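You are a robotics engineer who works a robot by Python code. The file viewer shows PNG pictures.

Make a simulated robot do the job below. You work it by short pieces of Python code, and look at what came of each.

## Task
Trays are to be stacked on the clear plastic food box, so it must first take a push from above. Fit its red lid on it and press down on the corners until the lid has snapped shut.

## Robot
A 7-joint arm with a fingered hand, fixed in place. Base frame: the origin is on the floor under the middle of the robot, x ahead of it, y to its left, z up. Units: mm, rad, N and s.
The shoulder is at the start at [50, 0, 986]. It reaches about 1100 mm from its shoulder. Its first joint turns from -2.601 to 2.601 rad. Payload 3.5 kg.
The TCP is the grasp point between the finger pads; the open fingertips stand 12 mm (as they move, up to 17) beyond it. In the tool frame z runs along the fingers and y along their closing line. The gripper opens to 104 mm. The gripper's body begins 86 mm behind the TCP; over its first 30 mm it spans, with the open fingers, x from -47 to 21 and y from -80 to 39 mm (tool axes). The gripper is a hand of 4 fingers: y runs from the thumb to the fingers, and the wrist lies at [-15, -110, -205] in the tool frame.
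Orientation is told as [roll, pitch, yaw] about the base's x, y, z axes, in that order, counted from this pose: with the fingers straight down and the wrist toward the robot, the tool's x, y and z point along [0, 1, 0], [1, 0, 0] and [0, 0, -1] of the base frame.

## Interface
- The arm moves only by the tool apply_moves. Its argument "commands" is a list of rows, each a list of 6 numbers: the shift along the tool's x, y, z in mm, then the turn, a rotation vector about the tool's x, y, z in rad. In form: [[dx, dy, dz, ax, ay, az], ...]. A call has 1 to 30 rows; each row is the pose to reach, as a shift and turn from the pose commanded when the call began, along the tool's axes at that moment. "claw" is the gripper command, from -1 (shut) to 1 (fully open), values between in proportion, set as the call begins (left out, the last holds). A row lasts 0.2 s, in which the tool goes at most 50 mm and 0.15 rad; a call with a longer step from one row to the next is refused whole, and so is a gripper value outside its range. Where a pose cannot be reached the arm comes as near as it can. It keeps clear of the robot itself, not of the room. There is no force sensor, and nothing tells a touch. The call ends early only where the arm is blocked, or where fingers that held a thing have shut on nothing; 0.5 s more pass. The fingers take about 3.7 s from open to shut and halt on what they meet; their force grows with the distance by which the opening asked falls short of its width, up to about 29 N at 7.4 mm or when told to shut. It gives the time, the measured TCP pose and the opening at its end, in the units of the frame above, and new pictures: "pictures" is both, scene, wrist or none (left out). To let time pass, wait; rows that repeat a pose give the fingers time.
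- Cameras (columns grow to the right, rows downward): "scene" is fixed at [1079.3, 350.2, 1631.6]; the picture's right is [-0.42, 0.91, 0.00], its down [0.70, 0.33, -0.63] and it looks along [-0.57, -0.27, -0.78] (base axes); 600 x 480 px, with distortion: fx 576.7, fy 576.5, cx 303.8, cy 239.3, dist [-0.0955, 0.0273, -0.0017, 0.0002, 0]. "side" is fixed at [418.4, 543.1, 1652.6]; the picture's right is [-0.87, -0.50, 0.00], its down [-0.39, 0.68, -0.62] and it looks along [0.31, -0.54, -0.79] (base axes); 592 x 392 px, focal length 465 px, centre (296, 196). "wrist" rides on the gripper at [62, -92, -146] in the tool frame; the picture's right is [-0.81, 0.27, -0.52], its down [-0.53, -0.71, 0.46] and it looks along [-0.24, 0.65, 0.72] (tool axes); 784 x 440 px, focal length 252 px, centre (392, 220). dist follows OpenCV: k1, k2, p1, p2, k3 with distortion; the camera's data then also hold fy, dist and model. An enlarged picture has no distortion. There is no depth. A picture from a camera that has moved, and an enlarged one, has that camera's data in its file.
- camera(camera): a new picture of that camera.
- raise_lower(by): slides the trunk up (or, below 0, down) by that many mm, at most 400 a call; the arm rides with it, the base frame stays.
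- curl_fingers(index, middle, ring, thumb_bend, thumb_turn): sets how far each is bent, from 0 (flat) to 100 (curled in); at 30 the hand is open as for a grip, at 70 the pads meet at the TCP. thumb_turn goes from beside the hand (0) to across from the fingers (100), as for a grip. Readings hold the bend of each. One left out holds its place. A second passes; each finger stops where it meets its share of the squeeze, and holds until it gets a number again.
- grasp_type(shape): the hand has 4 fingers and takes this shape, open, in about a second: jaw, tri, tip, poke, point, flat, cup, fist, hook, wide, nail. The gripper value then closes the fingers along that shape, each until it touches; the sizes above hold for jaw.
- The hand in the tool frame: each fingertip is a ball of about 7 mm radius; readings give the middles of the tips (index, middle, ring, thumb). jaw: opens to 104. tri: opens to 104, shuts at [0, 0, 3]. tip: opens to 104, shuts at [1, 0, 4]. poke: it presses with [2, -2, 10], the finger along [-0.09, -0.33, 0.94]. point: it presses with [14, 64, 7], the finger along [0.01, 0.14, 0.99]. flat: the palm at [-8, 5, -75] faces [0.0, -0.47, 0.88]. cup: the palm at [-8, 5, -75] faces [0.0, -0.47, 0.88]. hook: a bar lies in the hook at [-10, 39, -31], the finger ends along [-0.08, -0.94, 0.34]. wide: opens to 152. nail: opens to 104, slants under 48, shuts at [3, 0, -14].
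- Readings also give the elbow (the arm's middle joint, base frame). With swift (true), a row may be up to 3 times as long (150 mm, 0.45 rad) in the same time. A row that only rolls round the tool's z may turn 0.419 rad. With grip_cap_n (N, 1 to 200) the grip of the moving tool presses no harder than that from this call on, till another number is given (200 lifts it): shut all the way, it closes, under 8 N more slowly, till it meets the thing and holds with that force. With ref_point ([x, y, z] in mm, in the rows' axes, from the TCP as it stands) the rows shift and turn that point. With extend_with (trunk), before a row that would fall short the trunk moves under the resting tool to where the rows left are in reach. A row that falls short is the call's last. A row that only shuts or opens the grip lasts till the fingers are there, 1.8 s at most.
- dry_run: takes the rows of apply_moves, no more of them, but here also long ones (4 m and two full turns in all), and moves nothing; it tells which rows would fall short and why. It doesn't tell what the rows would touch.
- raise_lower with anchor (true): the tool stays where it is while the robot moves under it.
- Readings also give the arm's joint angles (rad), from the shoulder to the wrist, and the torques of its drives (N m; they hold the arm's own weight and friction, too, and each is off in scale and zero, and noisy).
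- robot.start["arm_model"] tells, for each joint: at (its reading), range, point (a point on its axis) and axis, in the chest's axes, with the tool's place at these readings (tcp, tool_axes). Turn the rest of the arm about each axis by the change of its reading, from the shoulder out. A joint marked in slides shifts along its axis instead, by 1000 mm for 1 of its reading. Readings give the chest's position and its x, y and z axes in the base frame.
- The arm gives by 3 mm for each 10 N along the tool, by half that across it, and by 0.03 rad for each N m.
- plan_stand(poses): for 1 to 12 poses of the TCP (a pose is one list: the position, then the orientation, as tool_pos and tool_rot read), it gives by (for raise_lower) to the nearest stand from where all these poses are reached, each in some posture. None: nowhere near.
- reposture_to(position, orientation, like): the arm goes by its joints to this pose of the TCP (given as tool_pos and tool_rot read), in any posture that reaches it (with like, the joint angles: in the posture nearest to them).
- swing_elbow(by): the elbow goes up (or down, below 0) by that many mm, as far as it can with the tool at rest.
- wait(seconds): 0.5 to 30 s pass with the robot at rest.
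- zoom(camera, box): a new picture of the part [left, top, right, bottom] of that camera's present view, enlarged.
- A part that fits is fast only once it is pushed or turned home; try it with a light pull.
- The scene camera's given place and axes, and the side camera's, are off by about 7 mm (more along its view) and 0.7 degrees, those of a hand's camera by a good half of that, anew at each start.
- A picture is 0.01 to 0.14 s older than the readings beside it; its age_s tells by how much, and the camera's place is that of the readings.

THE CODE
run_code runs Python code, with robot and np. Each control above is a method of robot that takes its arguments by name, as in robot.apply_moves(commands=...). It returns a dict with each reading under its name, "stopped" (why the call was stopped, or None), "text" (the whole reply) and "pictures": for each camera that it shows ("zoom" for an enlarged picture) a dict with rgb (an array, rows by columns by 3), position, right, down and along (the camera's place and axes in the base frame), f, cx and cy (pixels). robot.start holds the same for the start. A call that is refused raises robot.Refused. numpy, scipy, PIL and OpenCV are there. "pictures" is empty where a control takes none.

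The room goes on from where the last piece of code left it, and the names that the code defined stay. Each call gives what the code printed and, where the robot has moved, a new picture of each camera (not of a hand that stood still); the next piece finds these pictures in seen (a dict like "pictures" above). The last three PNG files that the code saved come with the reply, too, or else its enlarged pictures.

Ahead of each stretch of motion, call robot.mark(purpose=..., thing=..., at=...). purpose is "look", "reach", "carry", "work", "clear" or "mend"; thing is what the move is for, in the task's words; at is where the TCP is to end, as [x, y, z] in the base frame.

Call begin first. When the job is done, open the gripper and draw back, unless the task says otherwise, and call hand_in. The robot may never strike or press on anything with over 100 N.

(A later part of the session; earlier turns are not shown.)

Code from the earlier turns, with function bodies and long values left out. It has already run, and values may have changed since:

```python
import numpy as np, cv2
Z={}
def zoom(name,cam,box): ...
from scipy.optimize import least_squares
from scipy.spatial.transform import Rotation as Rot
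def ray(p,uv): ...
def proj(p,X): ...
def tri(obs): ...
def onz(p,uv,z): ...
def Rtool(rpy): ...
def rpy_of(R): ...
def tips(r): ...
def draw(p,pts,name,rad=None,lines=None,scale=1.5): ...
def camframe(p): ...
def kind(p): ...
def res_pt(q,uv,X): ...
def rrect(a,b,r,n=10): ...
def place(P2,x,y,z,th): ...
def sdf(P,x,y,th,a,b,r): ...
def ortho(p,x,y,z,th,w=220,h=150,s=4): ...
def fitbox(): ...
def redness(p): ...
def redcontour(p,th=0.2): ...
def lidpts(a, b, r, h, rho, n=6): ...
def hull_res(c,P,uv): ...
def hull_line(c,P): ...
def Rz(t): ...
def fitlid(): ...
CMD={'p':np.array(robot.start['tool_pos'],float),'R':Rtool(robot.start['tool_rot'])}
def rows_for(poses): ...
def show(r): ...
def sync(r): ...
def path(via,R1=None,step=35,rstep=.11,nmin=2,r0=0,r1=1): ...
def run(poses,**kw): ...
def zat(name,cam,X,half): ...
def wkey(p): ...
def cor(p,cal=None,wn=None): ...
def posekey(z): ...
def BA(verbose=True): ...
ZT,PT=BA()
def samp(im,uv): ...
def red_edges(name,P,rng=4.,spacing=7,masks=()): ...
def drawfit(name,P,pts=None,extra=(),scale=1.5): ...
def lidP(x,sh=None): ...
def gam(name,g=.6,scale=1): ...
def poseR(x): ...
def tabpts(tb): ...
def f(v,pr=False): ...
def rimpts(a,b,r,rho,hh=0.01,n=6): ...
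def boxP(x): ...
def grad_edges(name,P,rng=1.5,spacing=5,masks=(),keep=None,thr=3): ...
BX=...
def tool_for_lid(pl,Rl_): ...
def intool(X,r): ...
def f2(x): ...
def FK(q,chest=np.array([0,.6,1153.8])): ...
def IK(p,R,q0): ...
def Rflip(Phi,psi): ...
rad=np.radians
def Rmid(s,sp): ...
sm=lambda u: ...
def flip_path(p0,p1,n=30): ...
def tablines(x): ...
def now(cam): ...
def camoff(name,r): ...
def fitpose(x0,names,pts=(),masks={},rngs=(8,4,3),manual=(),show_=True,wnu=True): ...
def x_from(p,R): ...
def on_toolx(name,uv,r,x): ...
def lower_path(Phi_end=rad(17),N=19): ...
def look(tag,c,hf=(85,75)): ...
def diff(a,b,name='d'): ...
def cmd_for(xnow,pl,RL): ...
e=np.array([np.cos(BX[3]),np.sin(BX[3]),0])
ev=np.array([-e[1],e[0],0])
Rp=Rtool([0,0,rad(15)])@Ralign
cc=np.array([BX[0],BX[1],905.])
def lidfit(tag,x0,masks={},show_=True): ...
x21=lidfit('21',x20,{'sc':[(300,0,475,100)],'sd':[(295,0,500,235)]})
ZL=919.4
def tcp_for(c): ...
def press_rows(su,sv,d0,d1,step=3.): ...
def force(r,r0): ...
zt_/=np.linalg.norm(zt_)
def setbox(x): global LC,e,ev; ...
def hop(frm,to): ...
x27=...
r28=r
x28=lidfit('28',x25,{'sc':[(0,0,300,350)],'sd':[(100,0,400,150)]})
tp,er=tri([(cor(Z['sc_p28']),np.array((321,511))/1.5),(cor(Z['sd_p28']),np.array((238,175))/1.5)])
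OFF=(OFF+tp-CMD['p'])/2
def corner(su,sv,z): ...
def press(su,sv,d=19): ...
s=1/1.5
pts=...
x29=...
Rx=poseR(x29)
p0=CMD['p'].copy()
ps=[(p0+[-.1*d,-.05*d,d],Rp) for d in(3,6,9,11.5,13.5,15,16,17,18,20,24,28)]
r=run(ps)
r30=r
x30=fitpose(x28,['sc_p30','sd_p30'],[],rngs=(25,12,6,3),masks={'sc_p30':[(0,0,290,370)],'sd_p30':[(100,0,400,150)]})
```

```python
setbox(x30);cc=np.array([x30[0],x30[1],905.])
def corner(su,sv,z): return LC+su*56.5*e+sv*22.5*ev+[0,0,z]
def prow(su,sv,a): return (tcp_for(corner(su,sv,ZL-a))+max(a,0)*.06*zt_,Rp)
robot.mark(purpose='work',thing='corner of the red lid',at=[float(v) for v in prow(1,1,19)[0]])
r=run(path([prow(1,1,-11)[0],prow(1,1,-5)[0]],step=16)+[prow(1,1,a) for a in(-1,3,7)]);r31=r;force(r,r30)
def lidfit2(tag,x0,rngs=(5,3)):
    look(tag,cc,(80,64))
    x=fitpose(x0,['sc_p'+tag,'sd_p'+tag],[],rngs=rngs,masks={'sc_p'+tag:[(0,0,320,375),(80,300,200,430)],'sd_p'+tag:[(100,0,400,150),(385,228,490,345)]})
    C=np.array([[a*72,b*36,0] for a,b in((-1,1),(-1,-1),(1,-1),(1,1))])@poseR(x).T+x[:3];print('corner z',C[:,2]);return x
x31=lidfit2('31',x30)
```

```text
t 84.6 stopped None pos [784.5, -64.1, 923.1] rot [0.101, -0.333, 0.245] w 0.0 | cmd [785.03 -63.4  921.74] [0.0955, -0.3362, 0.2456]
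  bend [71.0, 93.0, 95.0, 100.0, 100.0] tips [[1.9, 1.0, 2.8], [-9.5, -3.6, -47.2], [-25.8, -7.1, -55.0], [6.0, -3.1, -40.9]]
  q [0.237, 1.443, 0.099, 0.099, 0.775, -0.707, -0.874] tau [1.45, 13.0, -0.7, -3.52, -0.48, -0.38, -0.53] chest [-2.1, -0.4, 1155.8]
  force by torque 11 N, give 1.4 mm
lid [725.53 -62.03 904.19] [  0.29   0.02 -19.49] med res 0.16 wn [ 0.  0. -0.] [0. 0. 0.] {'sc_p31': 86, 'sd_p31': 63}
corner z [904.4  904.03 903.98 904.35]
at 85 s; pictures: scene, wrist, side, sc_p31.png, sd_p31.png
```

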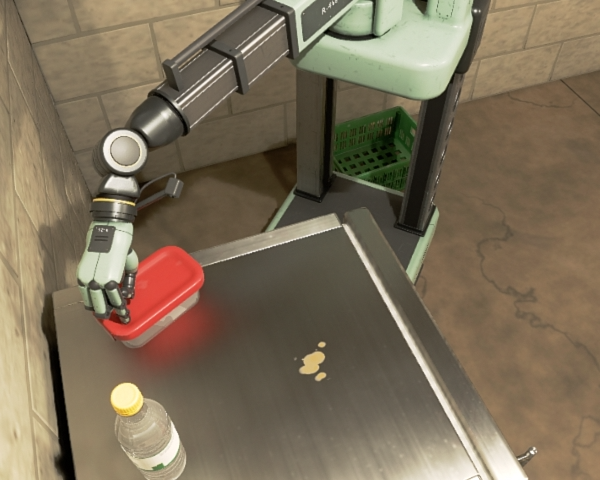

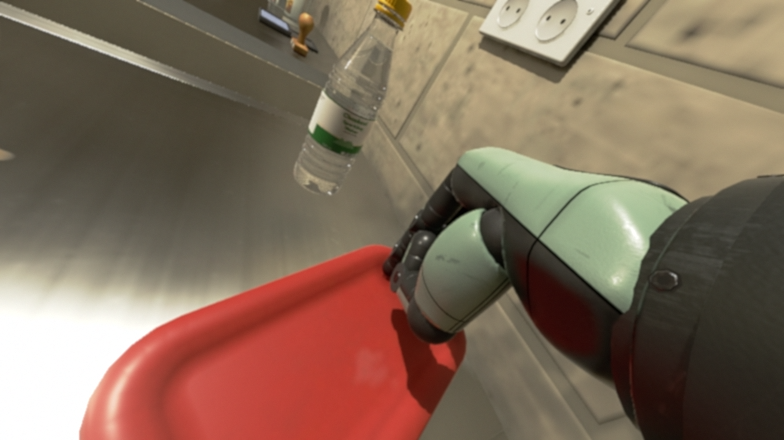

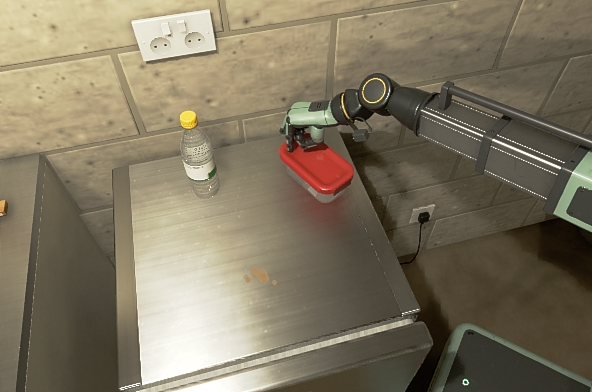

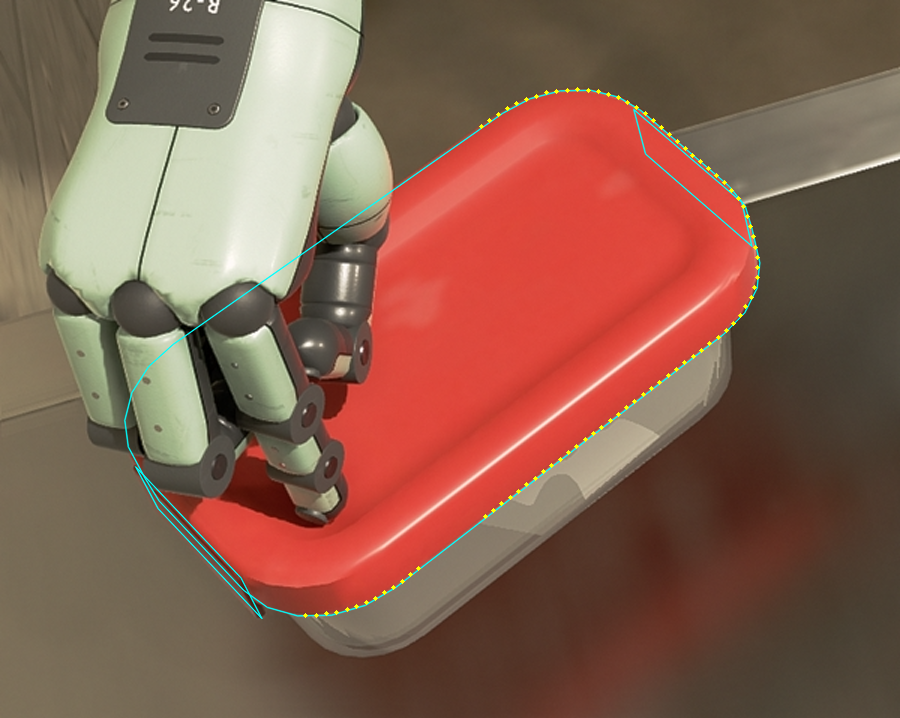

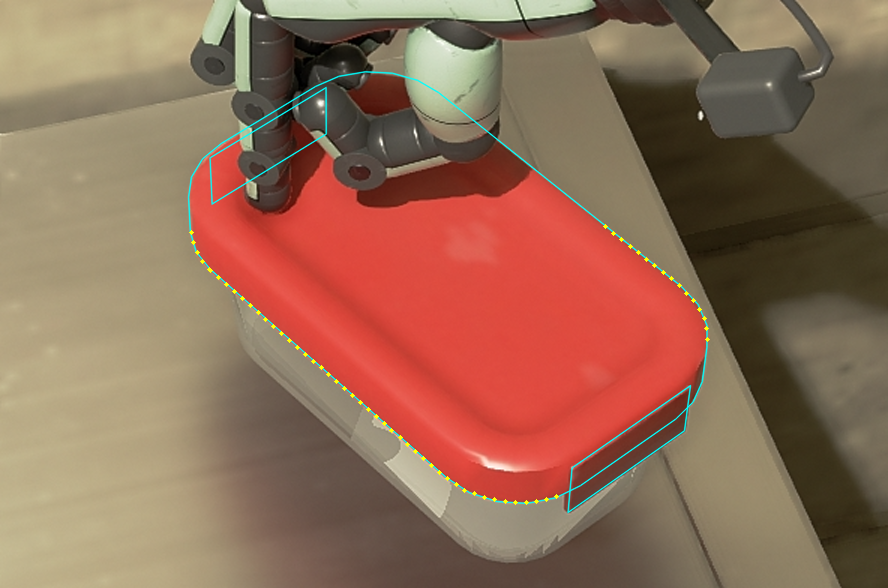

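```python
r=run([prow(1,1,a) for a in(11,15,19,21.5,21.5)]);r32=r;force(r,r30)
x32=lidfit2('32',x31)
diff('sc_p31','sc_p32')
```

```text
t 86.2 stopped None pos [784.2, -61.5, 920.6] rot [0.101, -0.353, 0.242] w 0.0 | cmd [785.78 -62.96 907.24] [0.0955, -0.3362, 0.2456]
  bend [61.0, 93.0, 95.0, 100.0, 100.0] tips [[0.0, 11.5, 6.0], [-9.5, -3.6, -47.2], [-25.8, -7.1, -55.0], [6.0, -3.1, -40.9]]
  q [0.237, 1.429, 0.099, 0.099, 0.813, -0.686, -0.909] tau [5.66, -6.71, 2.91, 0.36, -4.51, -2.1, -1.08] chest [-2.9, 1.4, 1155.5]
  force by torque 38 N, give 13.4 mm
lid [734.23 -59.54 912.49] [ -7.74   7.99 -20.17] med res 0.13 wn [-0.  0. -0.] [ 0. -0. -0.] {'sc_p32': 89, 'sd_p32': 61}
corner z [917.7  927.3  907.28 897.67]
at 86 s; pictures: scene, wrist, side, sc_p32.png, sd_p32.png, d.png
```

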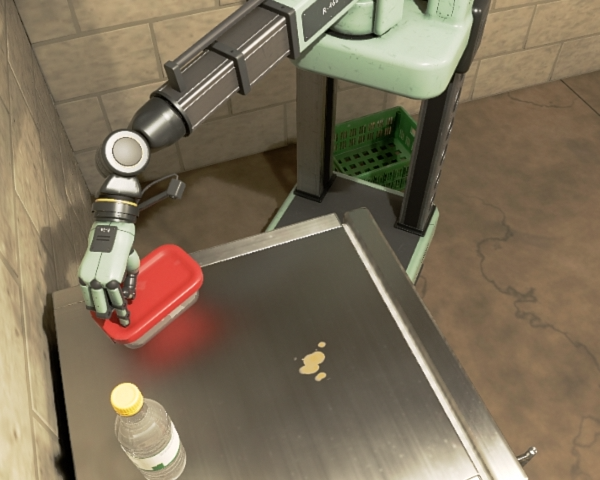

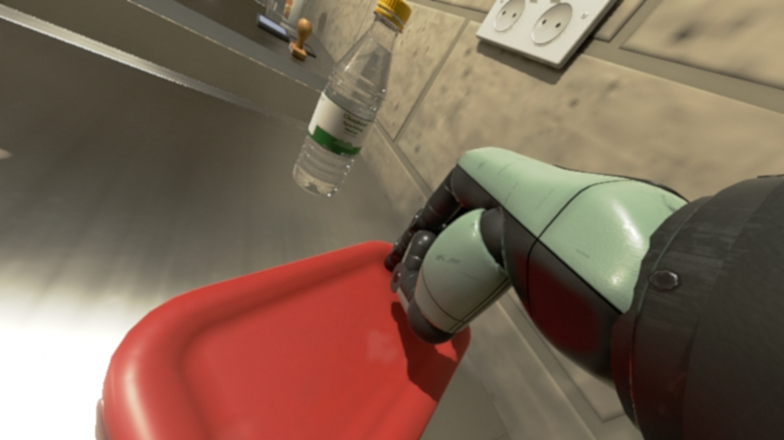

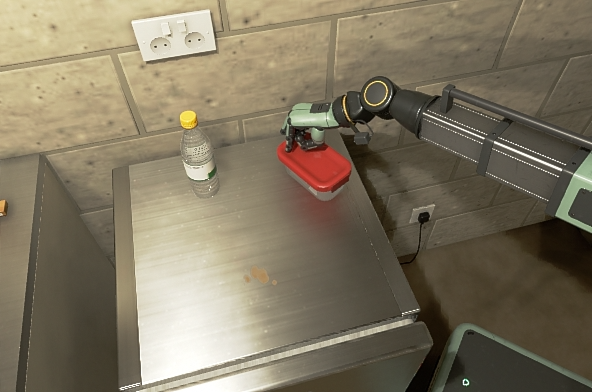

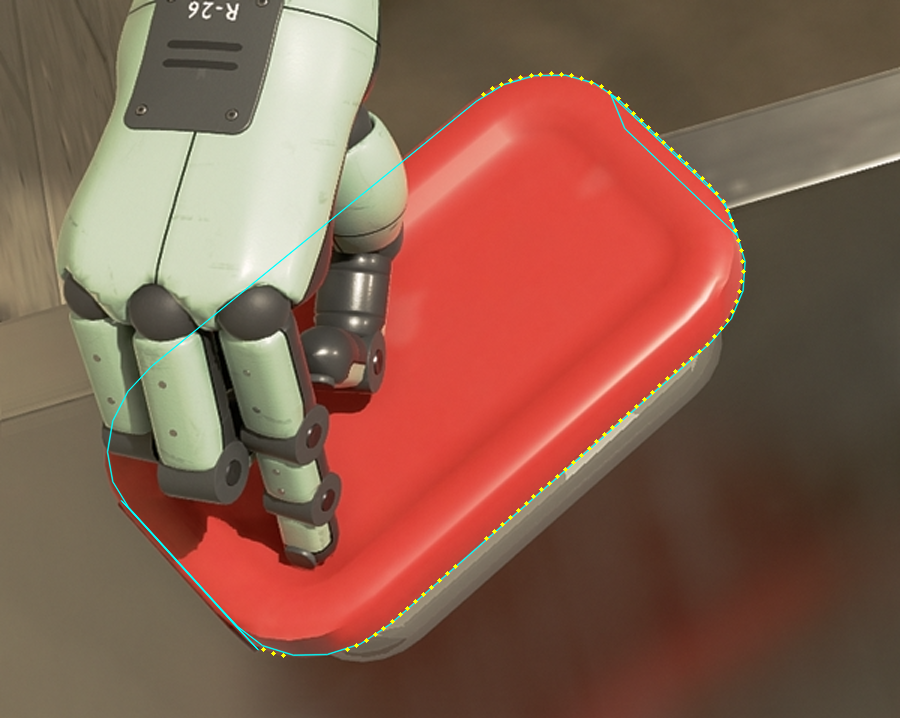

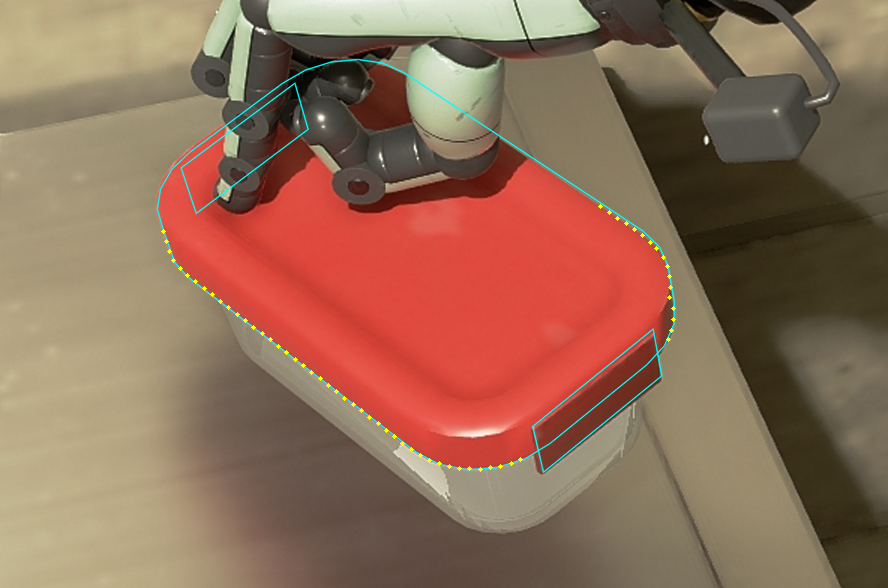

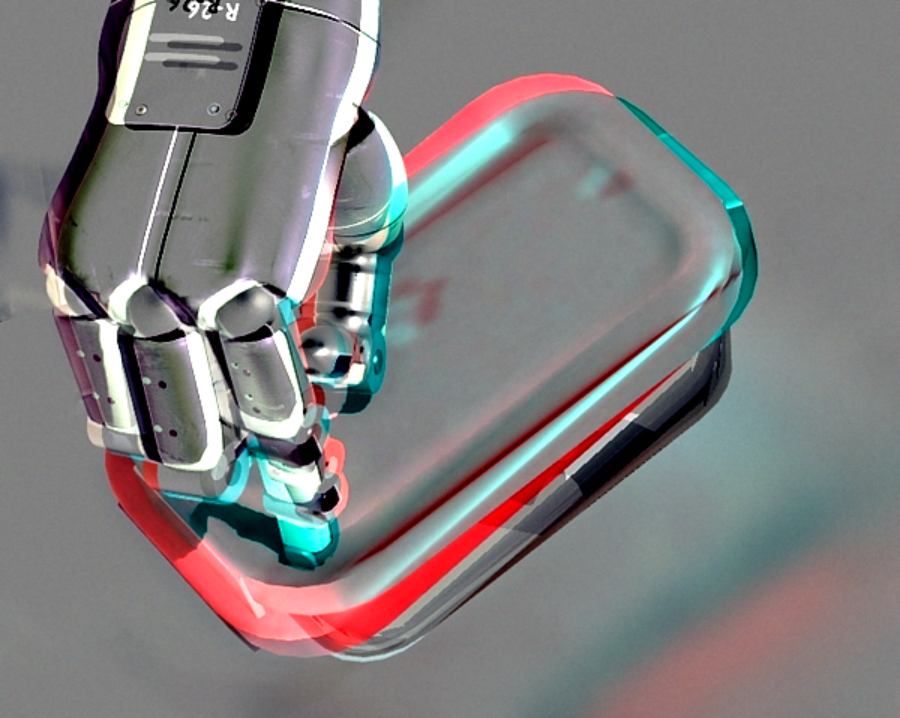

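```python
ps=[(prow(1,1,a)[0]-zt_*b,Rp) for a,b in((18,1),(14.5,1.5),(11,1.5),(8,1),(5,.5),(2,0),(-2,0),(-10,0),(-22,0),(-34,0),(-42,0))]
robot.mark(purpose='clear',thing='red lid',at=[float(v) for v in ps[-1][0]])
r=run(ps);r33=r
x33=lidfit2('33',x31,(8,5,3))
```

```text
t 89.2 stopped None pos [785.9, -63.3, 969.0] rot [0.098, -0.326, 0.247] w 0.0 | cmd [784.66 -63.61 970.74] [0.0955, -0.3362, 0.2456]
  bend [71.0, 93.0, 95.0, 100.0, 100.0] tips [[1.5, 1.4, 2.8], [-9.5, -3.6, -47.2], [-25.8, -7.1, -55.0], [6.0, -3.1, -40.9]]
  q [0.237, 1.522, 0.098, 0.098, 0.712, -0.766, -0.794] tau [0.9, 20.23, 1.23, -2.32, 0.3, 0.37, -0.32] chest [0.9, 0.8, 1154.3]
lid [719.72 -64.1  904.01] [  0.37  -0.14 -19.46] med res 0.16 wn [-0. -0. -0.] [ 0.  0. -0.] {'sc_p33': 85, 'sd_p33': 65}
corner z [904.06 903.6  903.95 904.41]
at 89 s; pictures: scene, wrist, side, sc_p33.png, sd_p33.png
```

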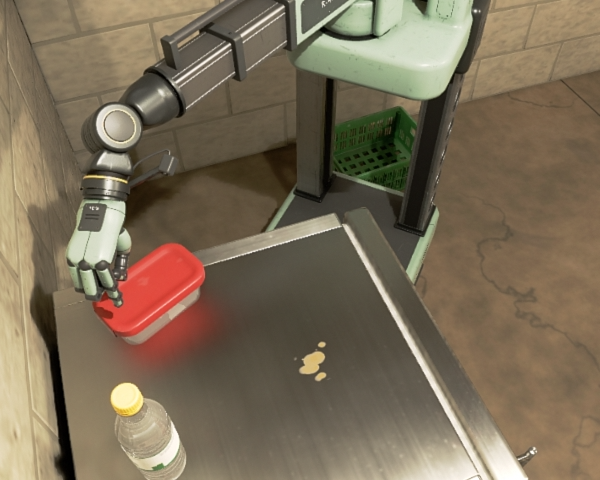

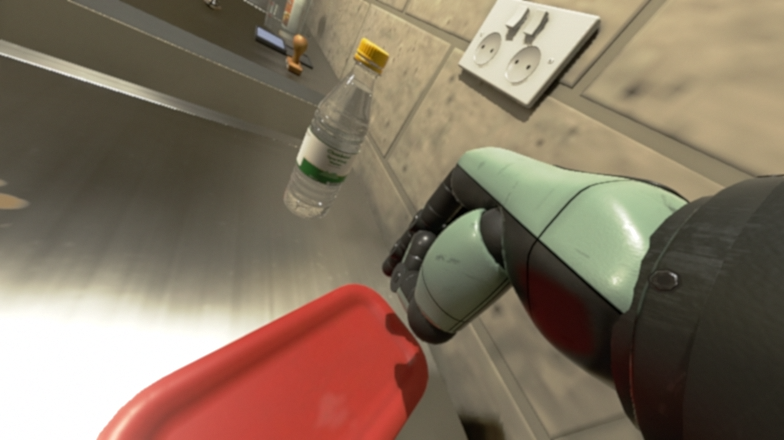

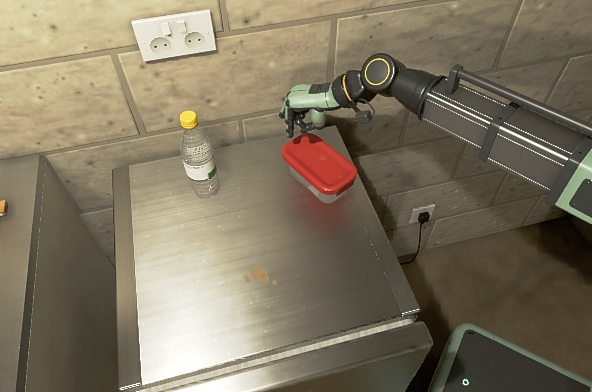

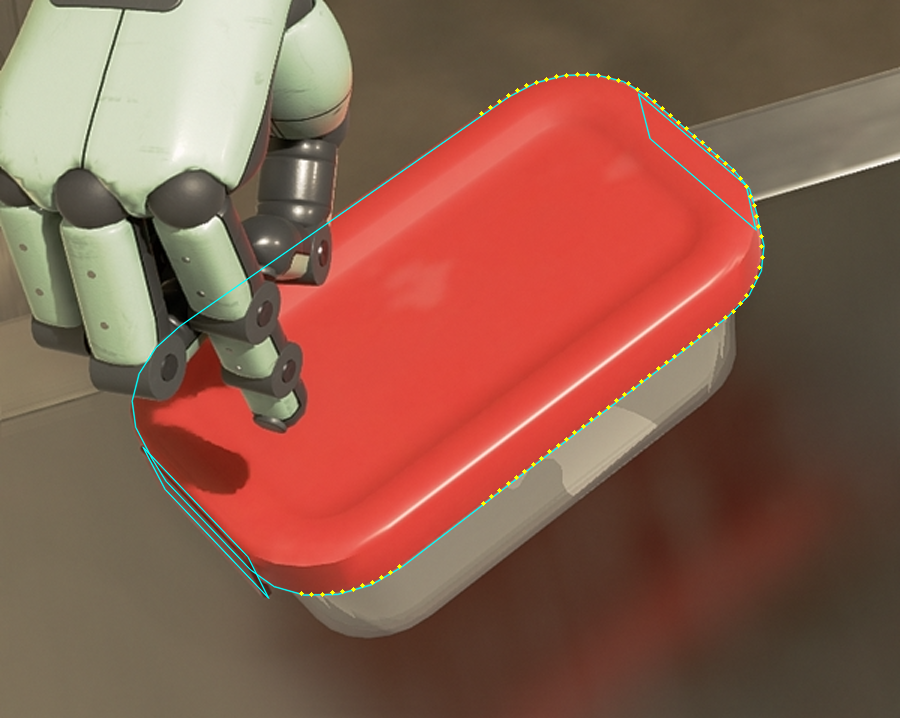

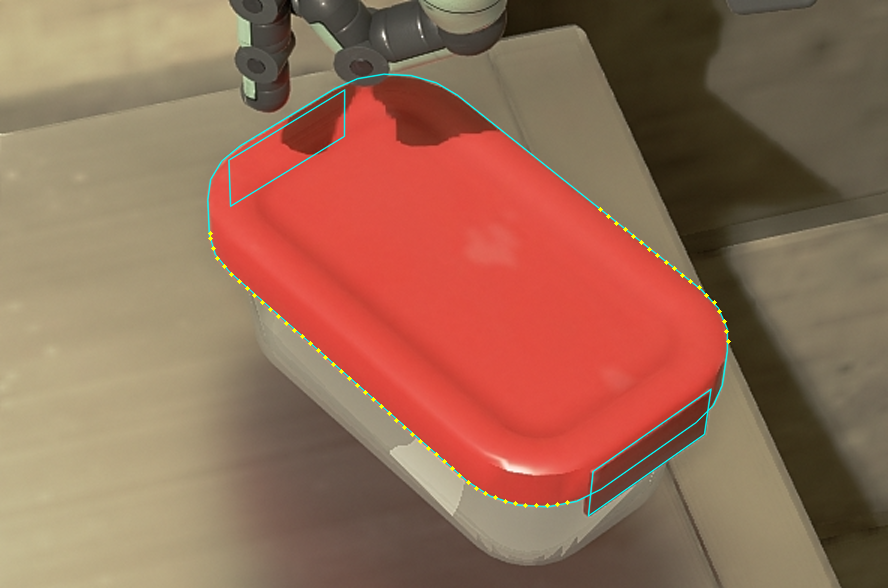

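```python
yb=x33[5];Ry_=Rtool([0,0,yb+np.pi/2]);Rg=Ry_@Rot.from_rotvec([-rad(2.5),0,0]).as_matrix()
g3=np.array([x33[0],x33[1],907.3])+Ry_@[4,1.5,0]
robot.mark(purpose='reach',thing='red lid',at=[float(v) for v in g3])
# my record of the commanded pose, re-anchored on the free-air readings since the stop
CMD['p']=CMD['p']+np.array([.5,-.9,-2.1])-np.array([.3,-1.1,.2]);CMD['R']=Rtool([.098,-.328,.2455])
r=robot.grasp_type(shape='wide');show(r)
ps=path([[g3[0]+8,g3[1],968],[g3[0],g3[1],940]],Rg,step=25,rstep=.135,r1=.9)
d=robot.dry_run(commands=rows_for(ps+[(g3,Rg)]));print(d['text'])
print('wall',[round(24-(p+R@[-15,-110,-205]-PT['c1'])@np.array([.7071,-.7071,0])) for p,R in ps])
if 'would fall short' not in d['text']:
    r=run(ps,claw=.65);r34=r
    cc=np.array([x33[0],x33[1],910.])
    for k in look('34',cc,(80,64)): draw(cor(Z[k]),tips(r34),k,7,lines=[hull_line(cor(Z[k]),lidP(x33))])
    print((tips(r34)-x33[:3])@poseR(x33))
```

```text
t 90.2 stopped None pos [786.0, -63.3, 968.9] rot [0.098, -0.328, 0.246] w 144.2 | cmd [784.86 -63.41 968.44] [0.098, -0.328, 0.2455]
  bend [16.0, 20.0, 20.0, 0.0, 100.0] tips [[6.1, 80.0, -12.1], [-10.6, 76.9, -9.7], [-27.6, 73.9, -11.7], [-1.8, -78.6, -10.0]]
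  q [0.237, 1.522, 0.098, 0.098, 0.714, -0.766, -0.794] tau [1.2, 20.11, 0.74, -2.66, 0.38, 0.53, -0.38] chest [0.9, 0.8, 1154.3]
every row is in reach
fingertips at the last pose, as now bent (base frame): [[737.0, 15.0, 924.0], [753.0, 8.0, 922.0], [768.0, -1.0, 924.0], [690.0, -141.0, 917.0]]
wall [190, 182, 173, 163, 153, 143, 135, 128, 122, 122, 123]
t 92.9 stopped None pos [716.6, -63.0, 940.6] rot [-0.003, -0.043, 1.235] w 125.0 | cmd [716.45 -61.35 940.  ] [-0.0, -0.0436, 1.2312]
  bend [24.0, 24.0, 23.0, 0.0, 100.0] tips [[6.5, 69.5, -3.4], [-10.8, 70.0, -2.8], [-26.4, 70.6, -6.7], [-0.1, -69.3, -3.3]]
  q [0.274, 1.55, 0.133, 0.133, 0.688, -1.513, -1.538] tau [1.71, 20.97, 2.28, -1.33, 0.68, -0.28, -0.39] chest [1.0, 0.7, 1154.3]
[[ -9.98  69.53  42.54]
 [  7.32  70.12  41.97]
 [ 22.92  70.63  45.89]
 [ -2.87 -69.14  37.36]]
at 93 s; pictures: scene, wrist, side, sc_p34.png, sd_p34.png, wr_p34.png
```

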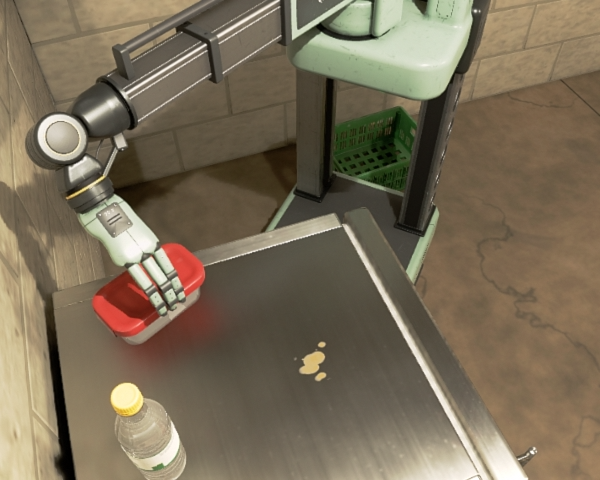

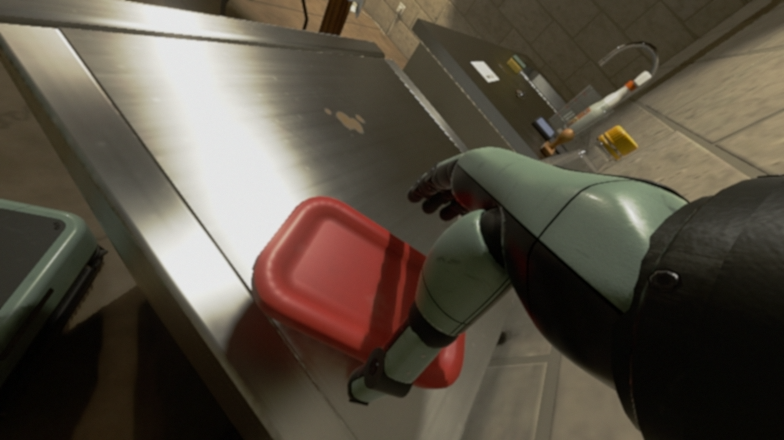

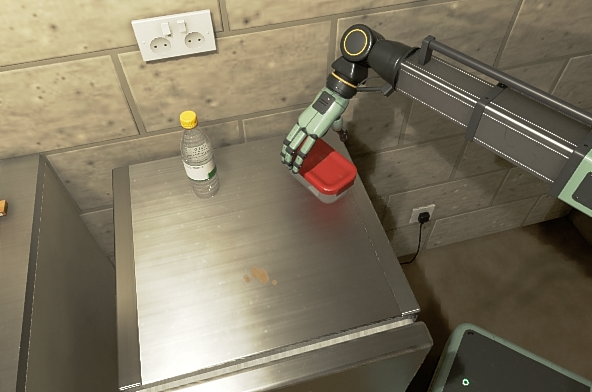

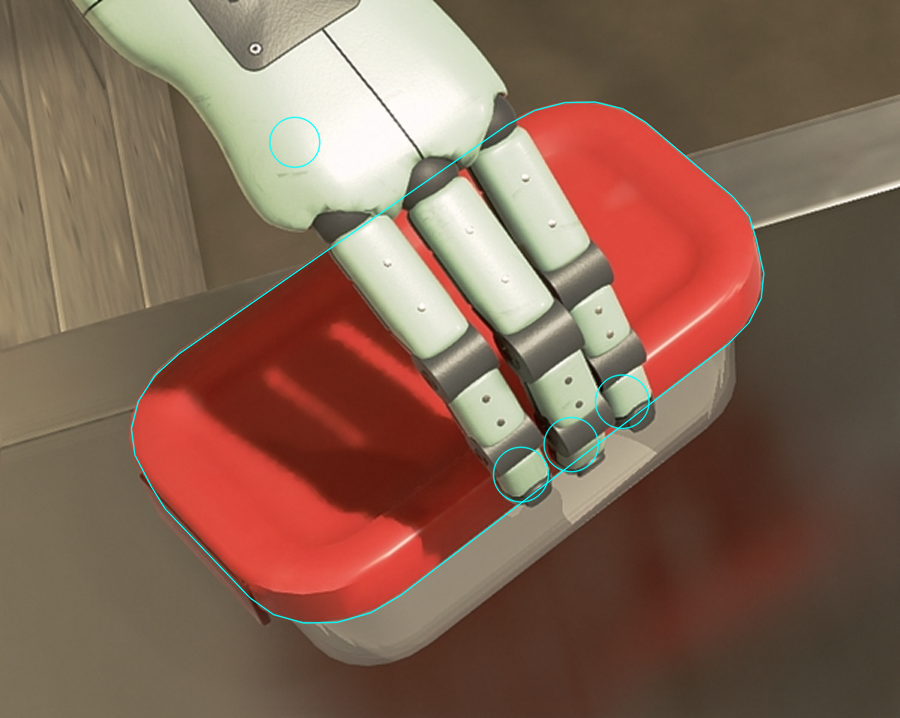

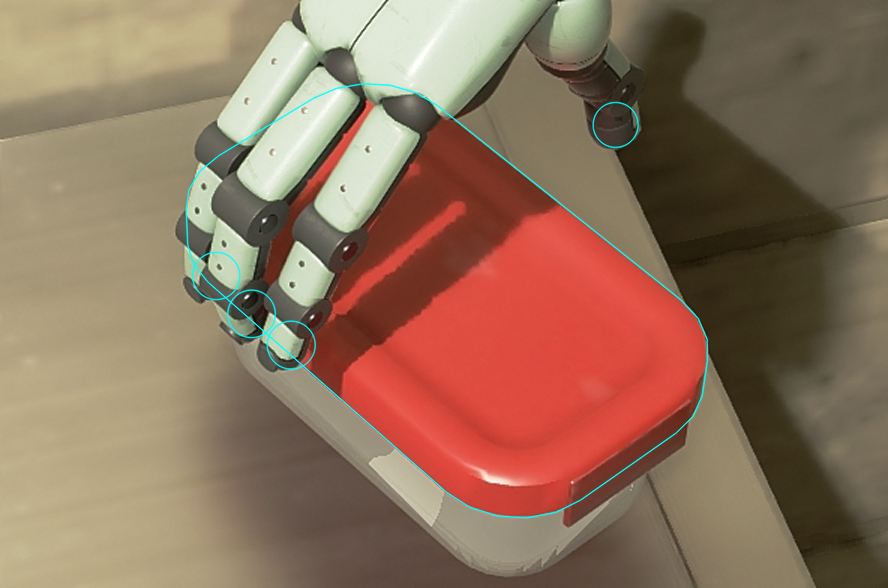

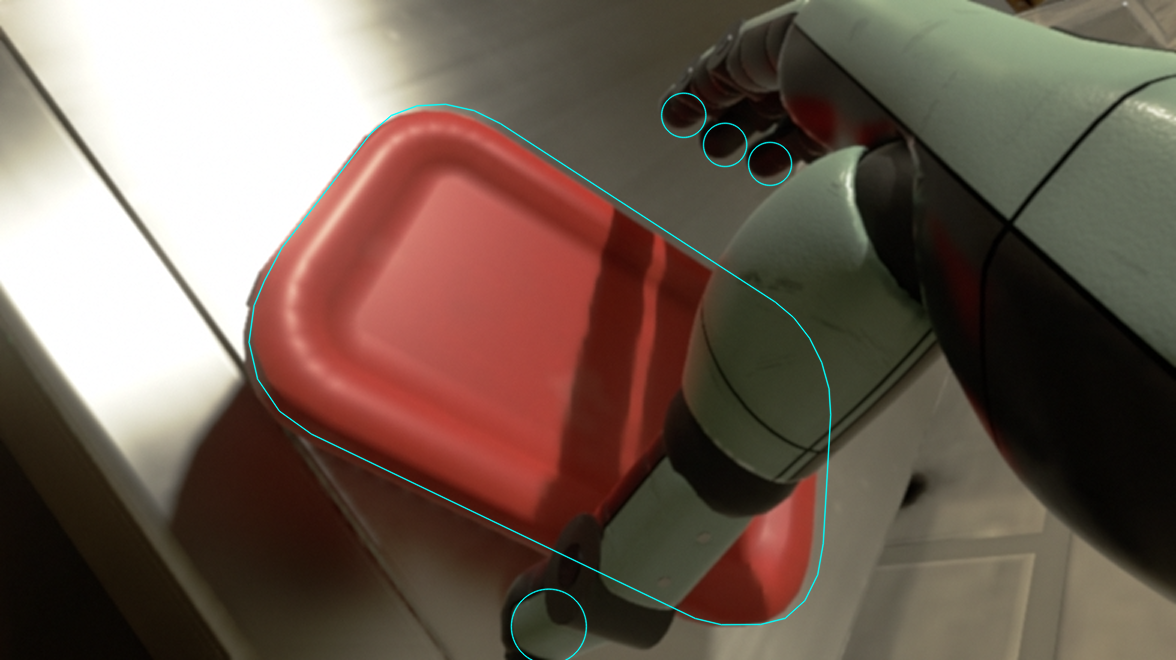

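```python
r=run(path([g3],step=13))
r=run([(g3,Rg)],claw=-1,grip_cap_n=5);r35=r
if r['fingertips'][3][1]<-60 or r['fingertips'][1][1]>57: r=run([(g3,Rg)]*2)
look('35',cc,(80,64))
robot.mark(purpose='work',thing='red lid',at=[float(v) for v in g3+[0,0,7]])
r=run(path([g3+[0,0,7]],step=3));r36=r
look('36',cc,(80,64))
diff('sd_p35','sd_p36','d1');diff('wr_p35','wr_p36','d2');gam('sd_p36',.9,1.5)
```

```text
t 94.1 stopped None pos [716.2, -61.9, 907.4] rot [-0.002, -0.044, 1.234] w 125.0 | cmd [716.45 -61.35 907.3 ] [-0.0, -0.0436, 1.2312]
  bend [24.0, 24.0, 23.0, 0.0, 100.0] tips [[6.5, 69.5, -3.4], [-10.8, 70.0, -2.8], [-26.4, 70.6, -6.7], [-0.1, -69.3, -3.3]]
  q [0.274, 1.499, 0.134, 0.134, 0.691, -1.473, -1.569] tau [1.08, 20.86, 0.21, -2.89, 0.56, -0.13, -0.46] chest [1.0, 0.7, 1154.3]
t 96.2 stopped None pos [716.6, -63.1, 908.0] rot [-0.003, -0.037, 1.235] w 97.7 | cmd [716.45 -61.35 907.3 ] [-0.0, -0.0436, 1.2312]
  bend [32.0, 34.0, 35.0, 0.0, 97.0] tips [[5.5, 57.7, 3.2], [-11.3, 53.7, 5.1], [-27.2, 53.0, 0.3], [-0.6, -61.8, -0.4]]
  q [0.272, 1.503, 0.134, 0.134, 0.684, -1.477, -1.566] tau [0.09, 19.48, 0.57, -2.46, 0.67, -0.22, -0.36] chest [0.7, 0.6, 1154.3]
t 96.8 stopped None pos [716.6, -63.0, 908.1] rot [-0.003, -0.037, 1.235] w 97.6 | cmd [716.45 -61.35 907.3 ] [-0.0, -0.0436, 1.2312]
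  bend [32.0, 34.0, 35.0, 0.0, 97.0] tips [[5.5, 57.7, 3.2], [-11.3, 53.7, 5.1], [-27.7, 52.4, 0.4], [-0.6, -61.8, -0.4]]
  q [0.272, 1.503, 0.134, 0.134, 0.684, -1.477, -1.566] tau [0.4, 19.0, 0.16, -2.7, 0.63, -0.19, -0.37] chest [0.7, 0.6, 1154.3]
t 98.0 stopped None pos [717.6, -62.1, 914.3] rot [-0.003, -0.041, 1.233] w 97.5 | cmd [716.45 -61.35 914.3 ] [-0.0, -0.0436, 1.2312]
  bend [32.0, 35.0, 35.0, 27.0, 98.0] tips [[6.6, 57.1, 3.2], [-11.0, 53.0, 4.0], [-27.7, 52.4, 0.4], [-0.8, -60.2, 0.5]]
  q [0.274, 1.51, 0.134, 0.134, 0.689, -1.482, -1.562] tau [1.02, 22.33, 0.83, -2.36, 0.74, -0.34, -0.31] chest [1.0, 0.7, 1154.3]
at 98 s; pictures: scene, wrist, side, d1.png, d2.png, sd_p36.png
```

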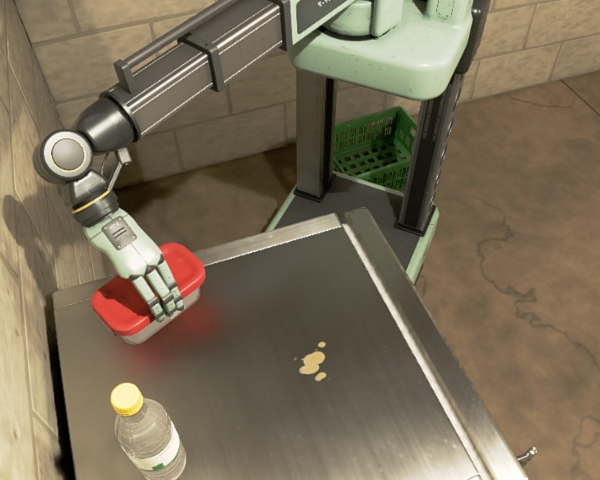

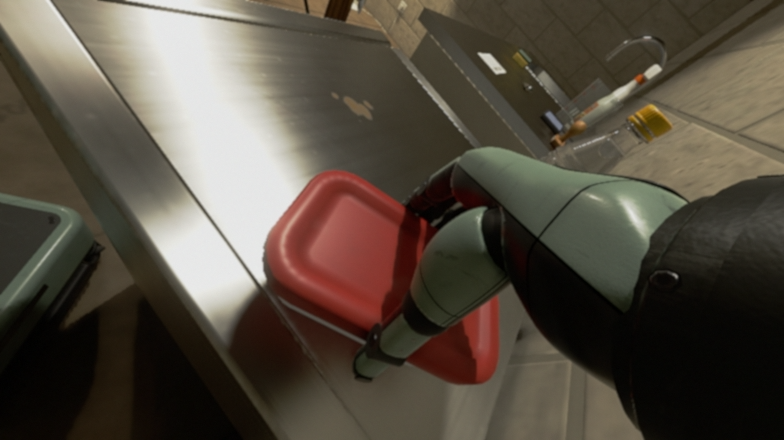

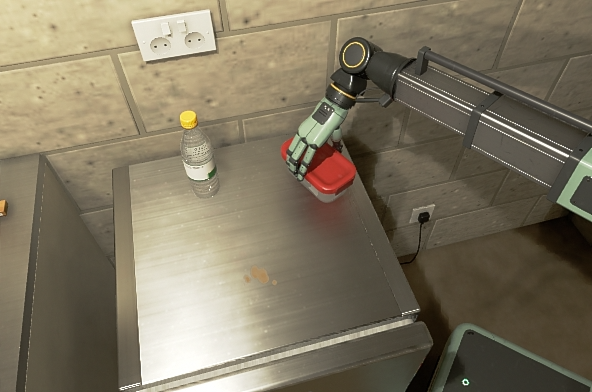

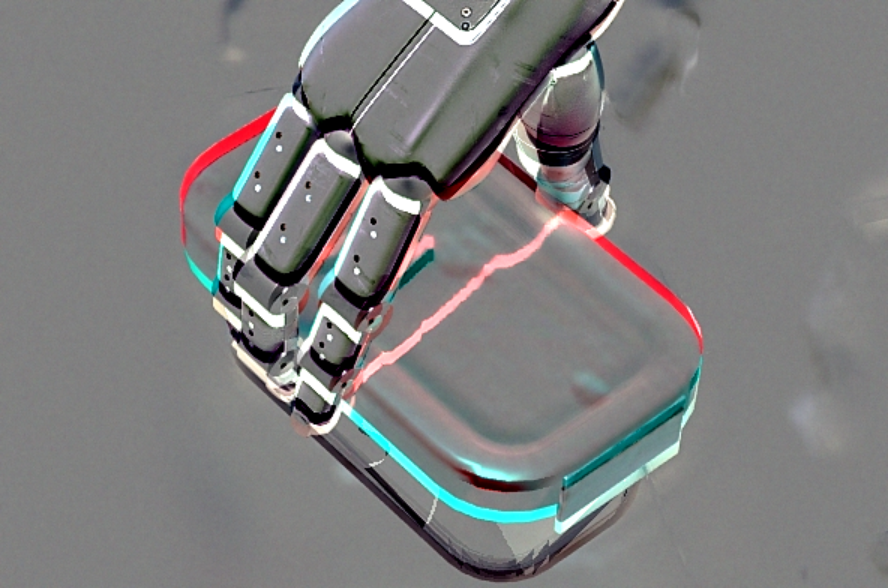

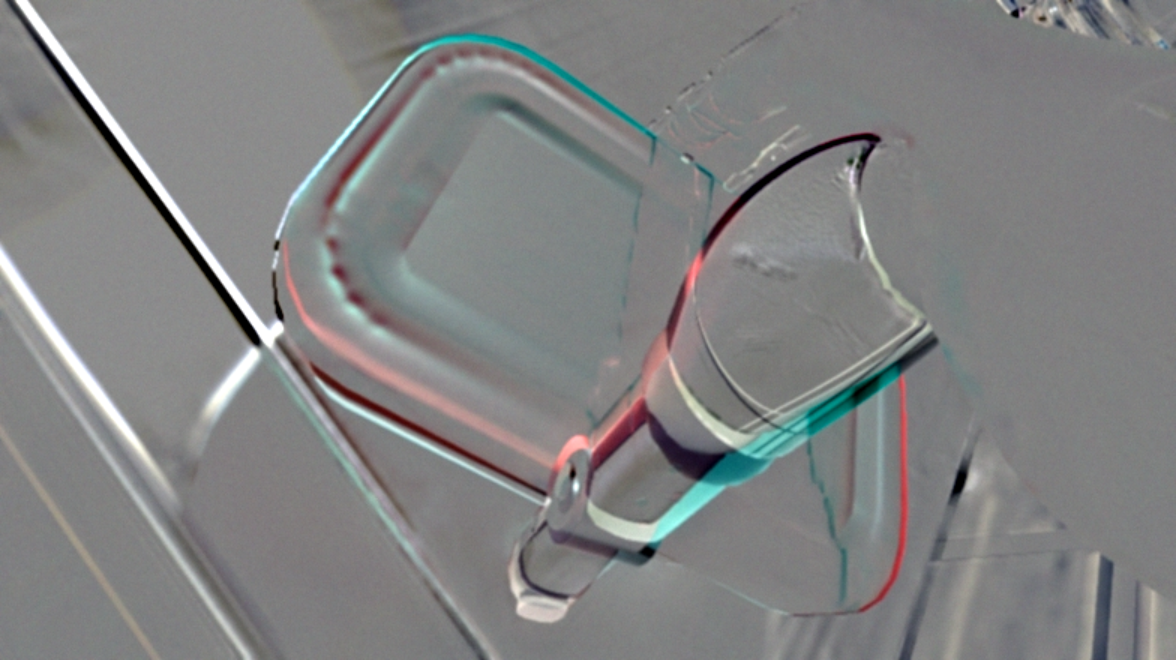

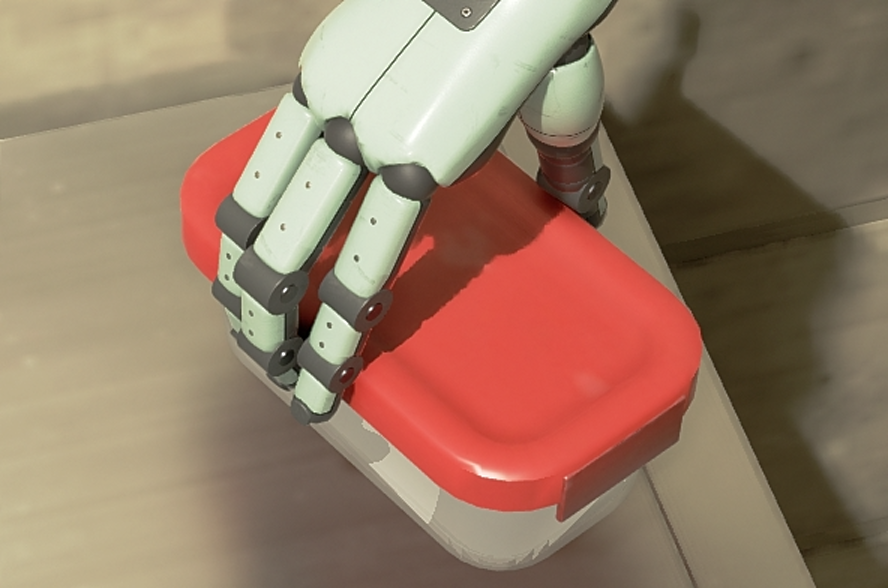

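```python
def footP(x,fs): 
    return (rimpts(*fs[:3],3.)+[0,0,fs[3]])@poseR(x).T+x[:3]
def fit_in_grip(tag,x0):
    return fitpose(x0,['sc_p'+tag,'sd_p'+tag],[],rngs=(6,3),masks={'sc_p'+tag:[(140,0,360,230),(85,305,190,430),(300,250,470,380)],'sd_p'+tag:[(135,0,410,160),(135,0,270,290),(365,255,470,355)]},show_=False)
x35=fit_in_grip('35',x33);x36=fit_in_grip('36',x33+np.r_[0,0,5,0,0,0])
def foot_edges(name,x,fs):
    c=cor(Z[name]);P=lidP(x)
    return grad_edges(name,footP(x,fs),rng=3,keep=lambda pt:hull_res(c,P,pt[None])[0]>4,thr=2)
fs=np.array([71,35.5,17,-47.5])
for it in range(3):
    EF={k:foot_edges(k,x21,fs) for k in('sc_p21','sd_p21')}
    fs=least_squares(lambda v:np.r_[np.concatenate([hull_res(cor(Z[k]),footP(x21,v),uv) for k,uv in EF.items()]),(v[3]+47.7)*5],fs,loss='cauchy',f_scale=.5).x
print('foot shape',fs)
def footcheck(tag,x):
    for k in('sc_p'+tag,'sd_p'+tag):
        uv=foot_edges(k,x,fs);print(k,len(uv),'foot outline vs lid pose, median mm',np.median(hull_res(cor(Z[k]),footP(x,fs),uv)).round(2))
footcheck('21',x21);footcheck('35',x35);footcheck('36',x36)
print('lowest foot point above top',footP(x35,fs)[:,2].min()-ZT,footP(x36,fs)[:,2].min()-ZT)
for k in('sc_p36','sd_p36'): drawfit(k,lidP(x36),None,[hull_line(cor(Z[k]),footP(x36,fs))])
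diff('sc_p35','sc_p36','d1')
```

```text
lid [720.07 -61.9  903.73] [  0.49   0.07 -20.66] med res 0.1 wn [-0. -0.  0.] [-0.  0. -0.] {'sc_p35': 74, 'sd_p35': 49}
lid [721.02 -62.61 908.21] [  0.69  -0.8  -19.91] med res 0.09 wn [ 0. -0.  0.] [-0.  0.  0.] {'sc_p36': 76, 'sd_p36': 49}
foot shape [ 71.22  36.28  20.93 -47.68]
sc_p21 75 foot outline vs lid pose, median mm -0.11
sd_p21 71 foot outline vs lid pose, median mm 0.06
sc_p35 75 foot outline vs lid pose, median mm -0.38
sd_p35 54 foot outline vs lid pose, median mm -0.21
sc_p36 77 foot outline vs lid pose, median mm -0.28
sd_p36 71 foot outline vs lid pose, median mm -0.34
lowest foot point above top -0.08308340554606275 3.5416469947423366
at 98 s; pictures: sc_p36.png, sd_p36.png, d1.png
```

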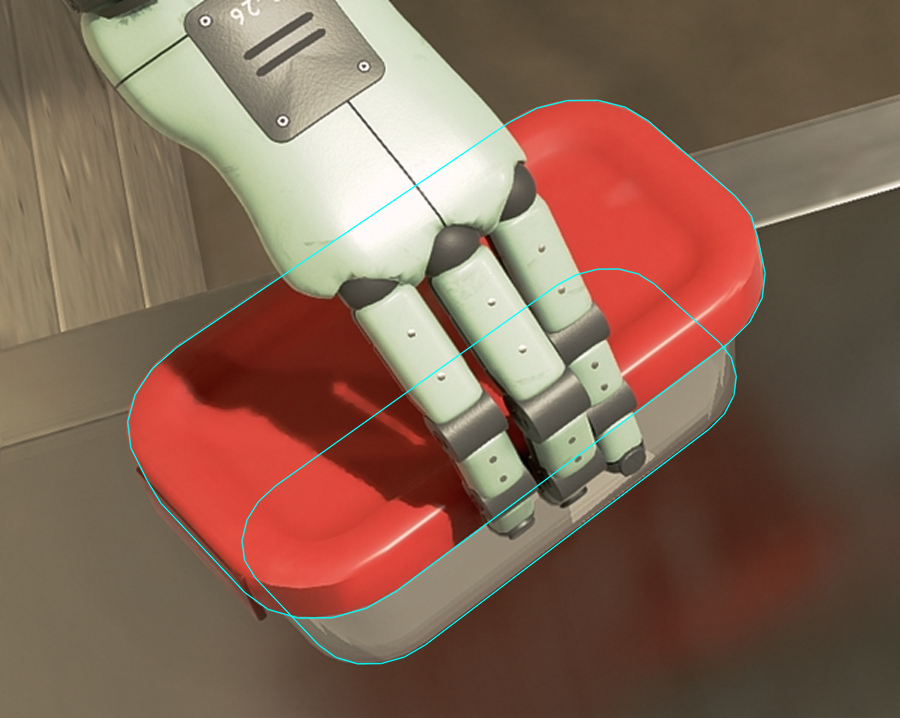

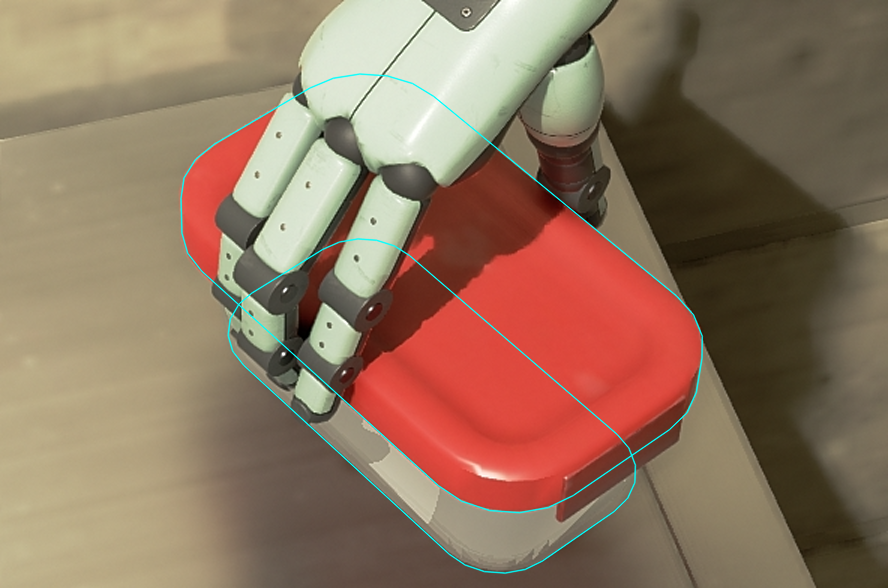

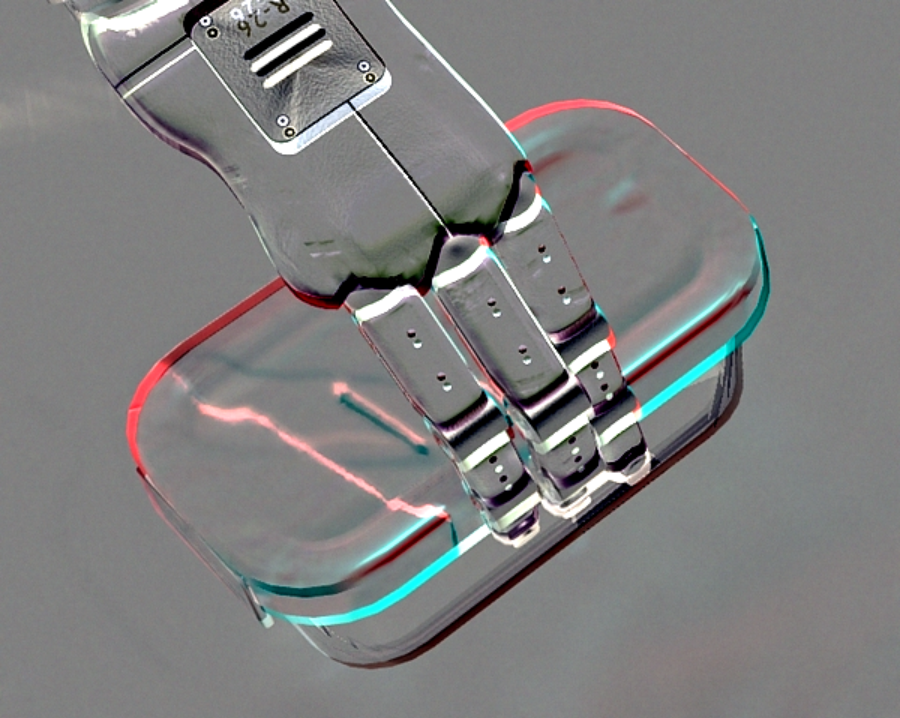

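```python
pd,Rd=cmd_for(x36,[BX[0],BX[1],903.3],poseR(np.r_[0,0,0,rad(.4),0,BX[3]]))
robot.mark(purpose='mend',thing='clear plastic food box',at=[float(v) for v in pd])
r=run(path([[pd[0],pd[1],CMD['p'][2]+2],pd],Rd,step=9,r1=.85));r37=r
robot.mark(purpose='clear',thing='red lid',at=[600,150,1060])
r=run([(pd,Rd)],claw=.7);r38=r
cc=np.array([BX[0],BX[1],905.])
look('38',cc,(80,64));x38=fit_in_grip('38',x21);print((tips(r38)-x38[:3])@poseR(x38))
```

```text
t 99.3 stopped None pos [747.3, -53.4, 909.9] rot [0.017, -0.035, 1.33] w 99.4 | cmd [746.75 -51.37 909.45] [0.014, -0.0387, 1.3321]
  bend [32.0, 35.0, 35.0, 33.0, 97.0] tips [[6.2, 56.4, 2.4], [-11.0, 53.0, 4.0], [-26.7, 52.4, -0.2], [-0.6, -60.4, 1.6]]
  q [0.246, 1.508, 0.155, 0.155, 0.684, -1.538, -1.604] tau [0.93, 22.88, 0.44, -2.67, 0.74, -0.18, -0.36] chest [1.2, 0.7, 1154.3]
t 100.8 stopped None pos [747.0, -53.1, 910.1] rot [0.013, -0.039, 1.338] w 130.1 | cmd [746.75 -51.37 909.45] [0.014, -0.0387, 1.3321]
  bend [23.0, 23.0, 22.0, 0.0, 100.0] tips [[6.3, 71.8, -4.9], [-11.0, 71.7, -3.9], [-26.7, 72.4, -8.1], [0.5, -72.8, -5.6]]
  q [0.244, 1.508, 0.155, 0.155, 0.684, -1.541, -1.609] tau [1.18, 22.53, 0.39, -2.88, 0.57, -0.24, -0.37] chest [1.0, 0.7, 1154.3]
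lid [751.05 -54.04 903.82] [  0.52   0.15 -14.7 ] med res 0.12 wn [-0.  0. -0.] [ 0. -0.  0.] {'sc_p38': 80, 'sd_p38': 46}
[[-12.12  71.39  13.38]
 [  5.16  71.74  12.2 ]
 [ 20.89  72.69  16.25]
 [ -2.88 -72.99   9.7 ]]
at 101 s; pictures: scene, wrist, side, 255_zoom.png, 256_zoom.png, 257_zoom.png
```

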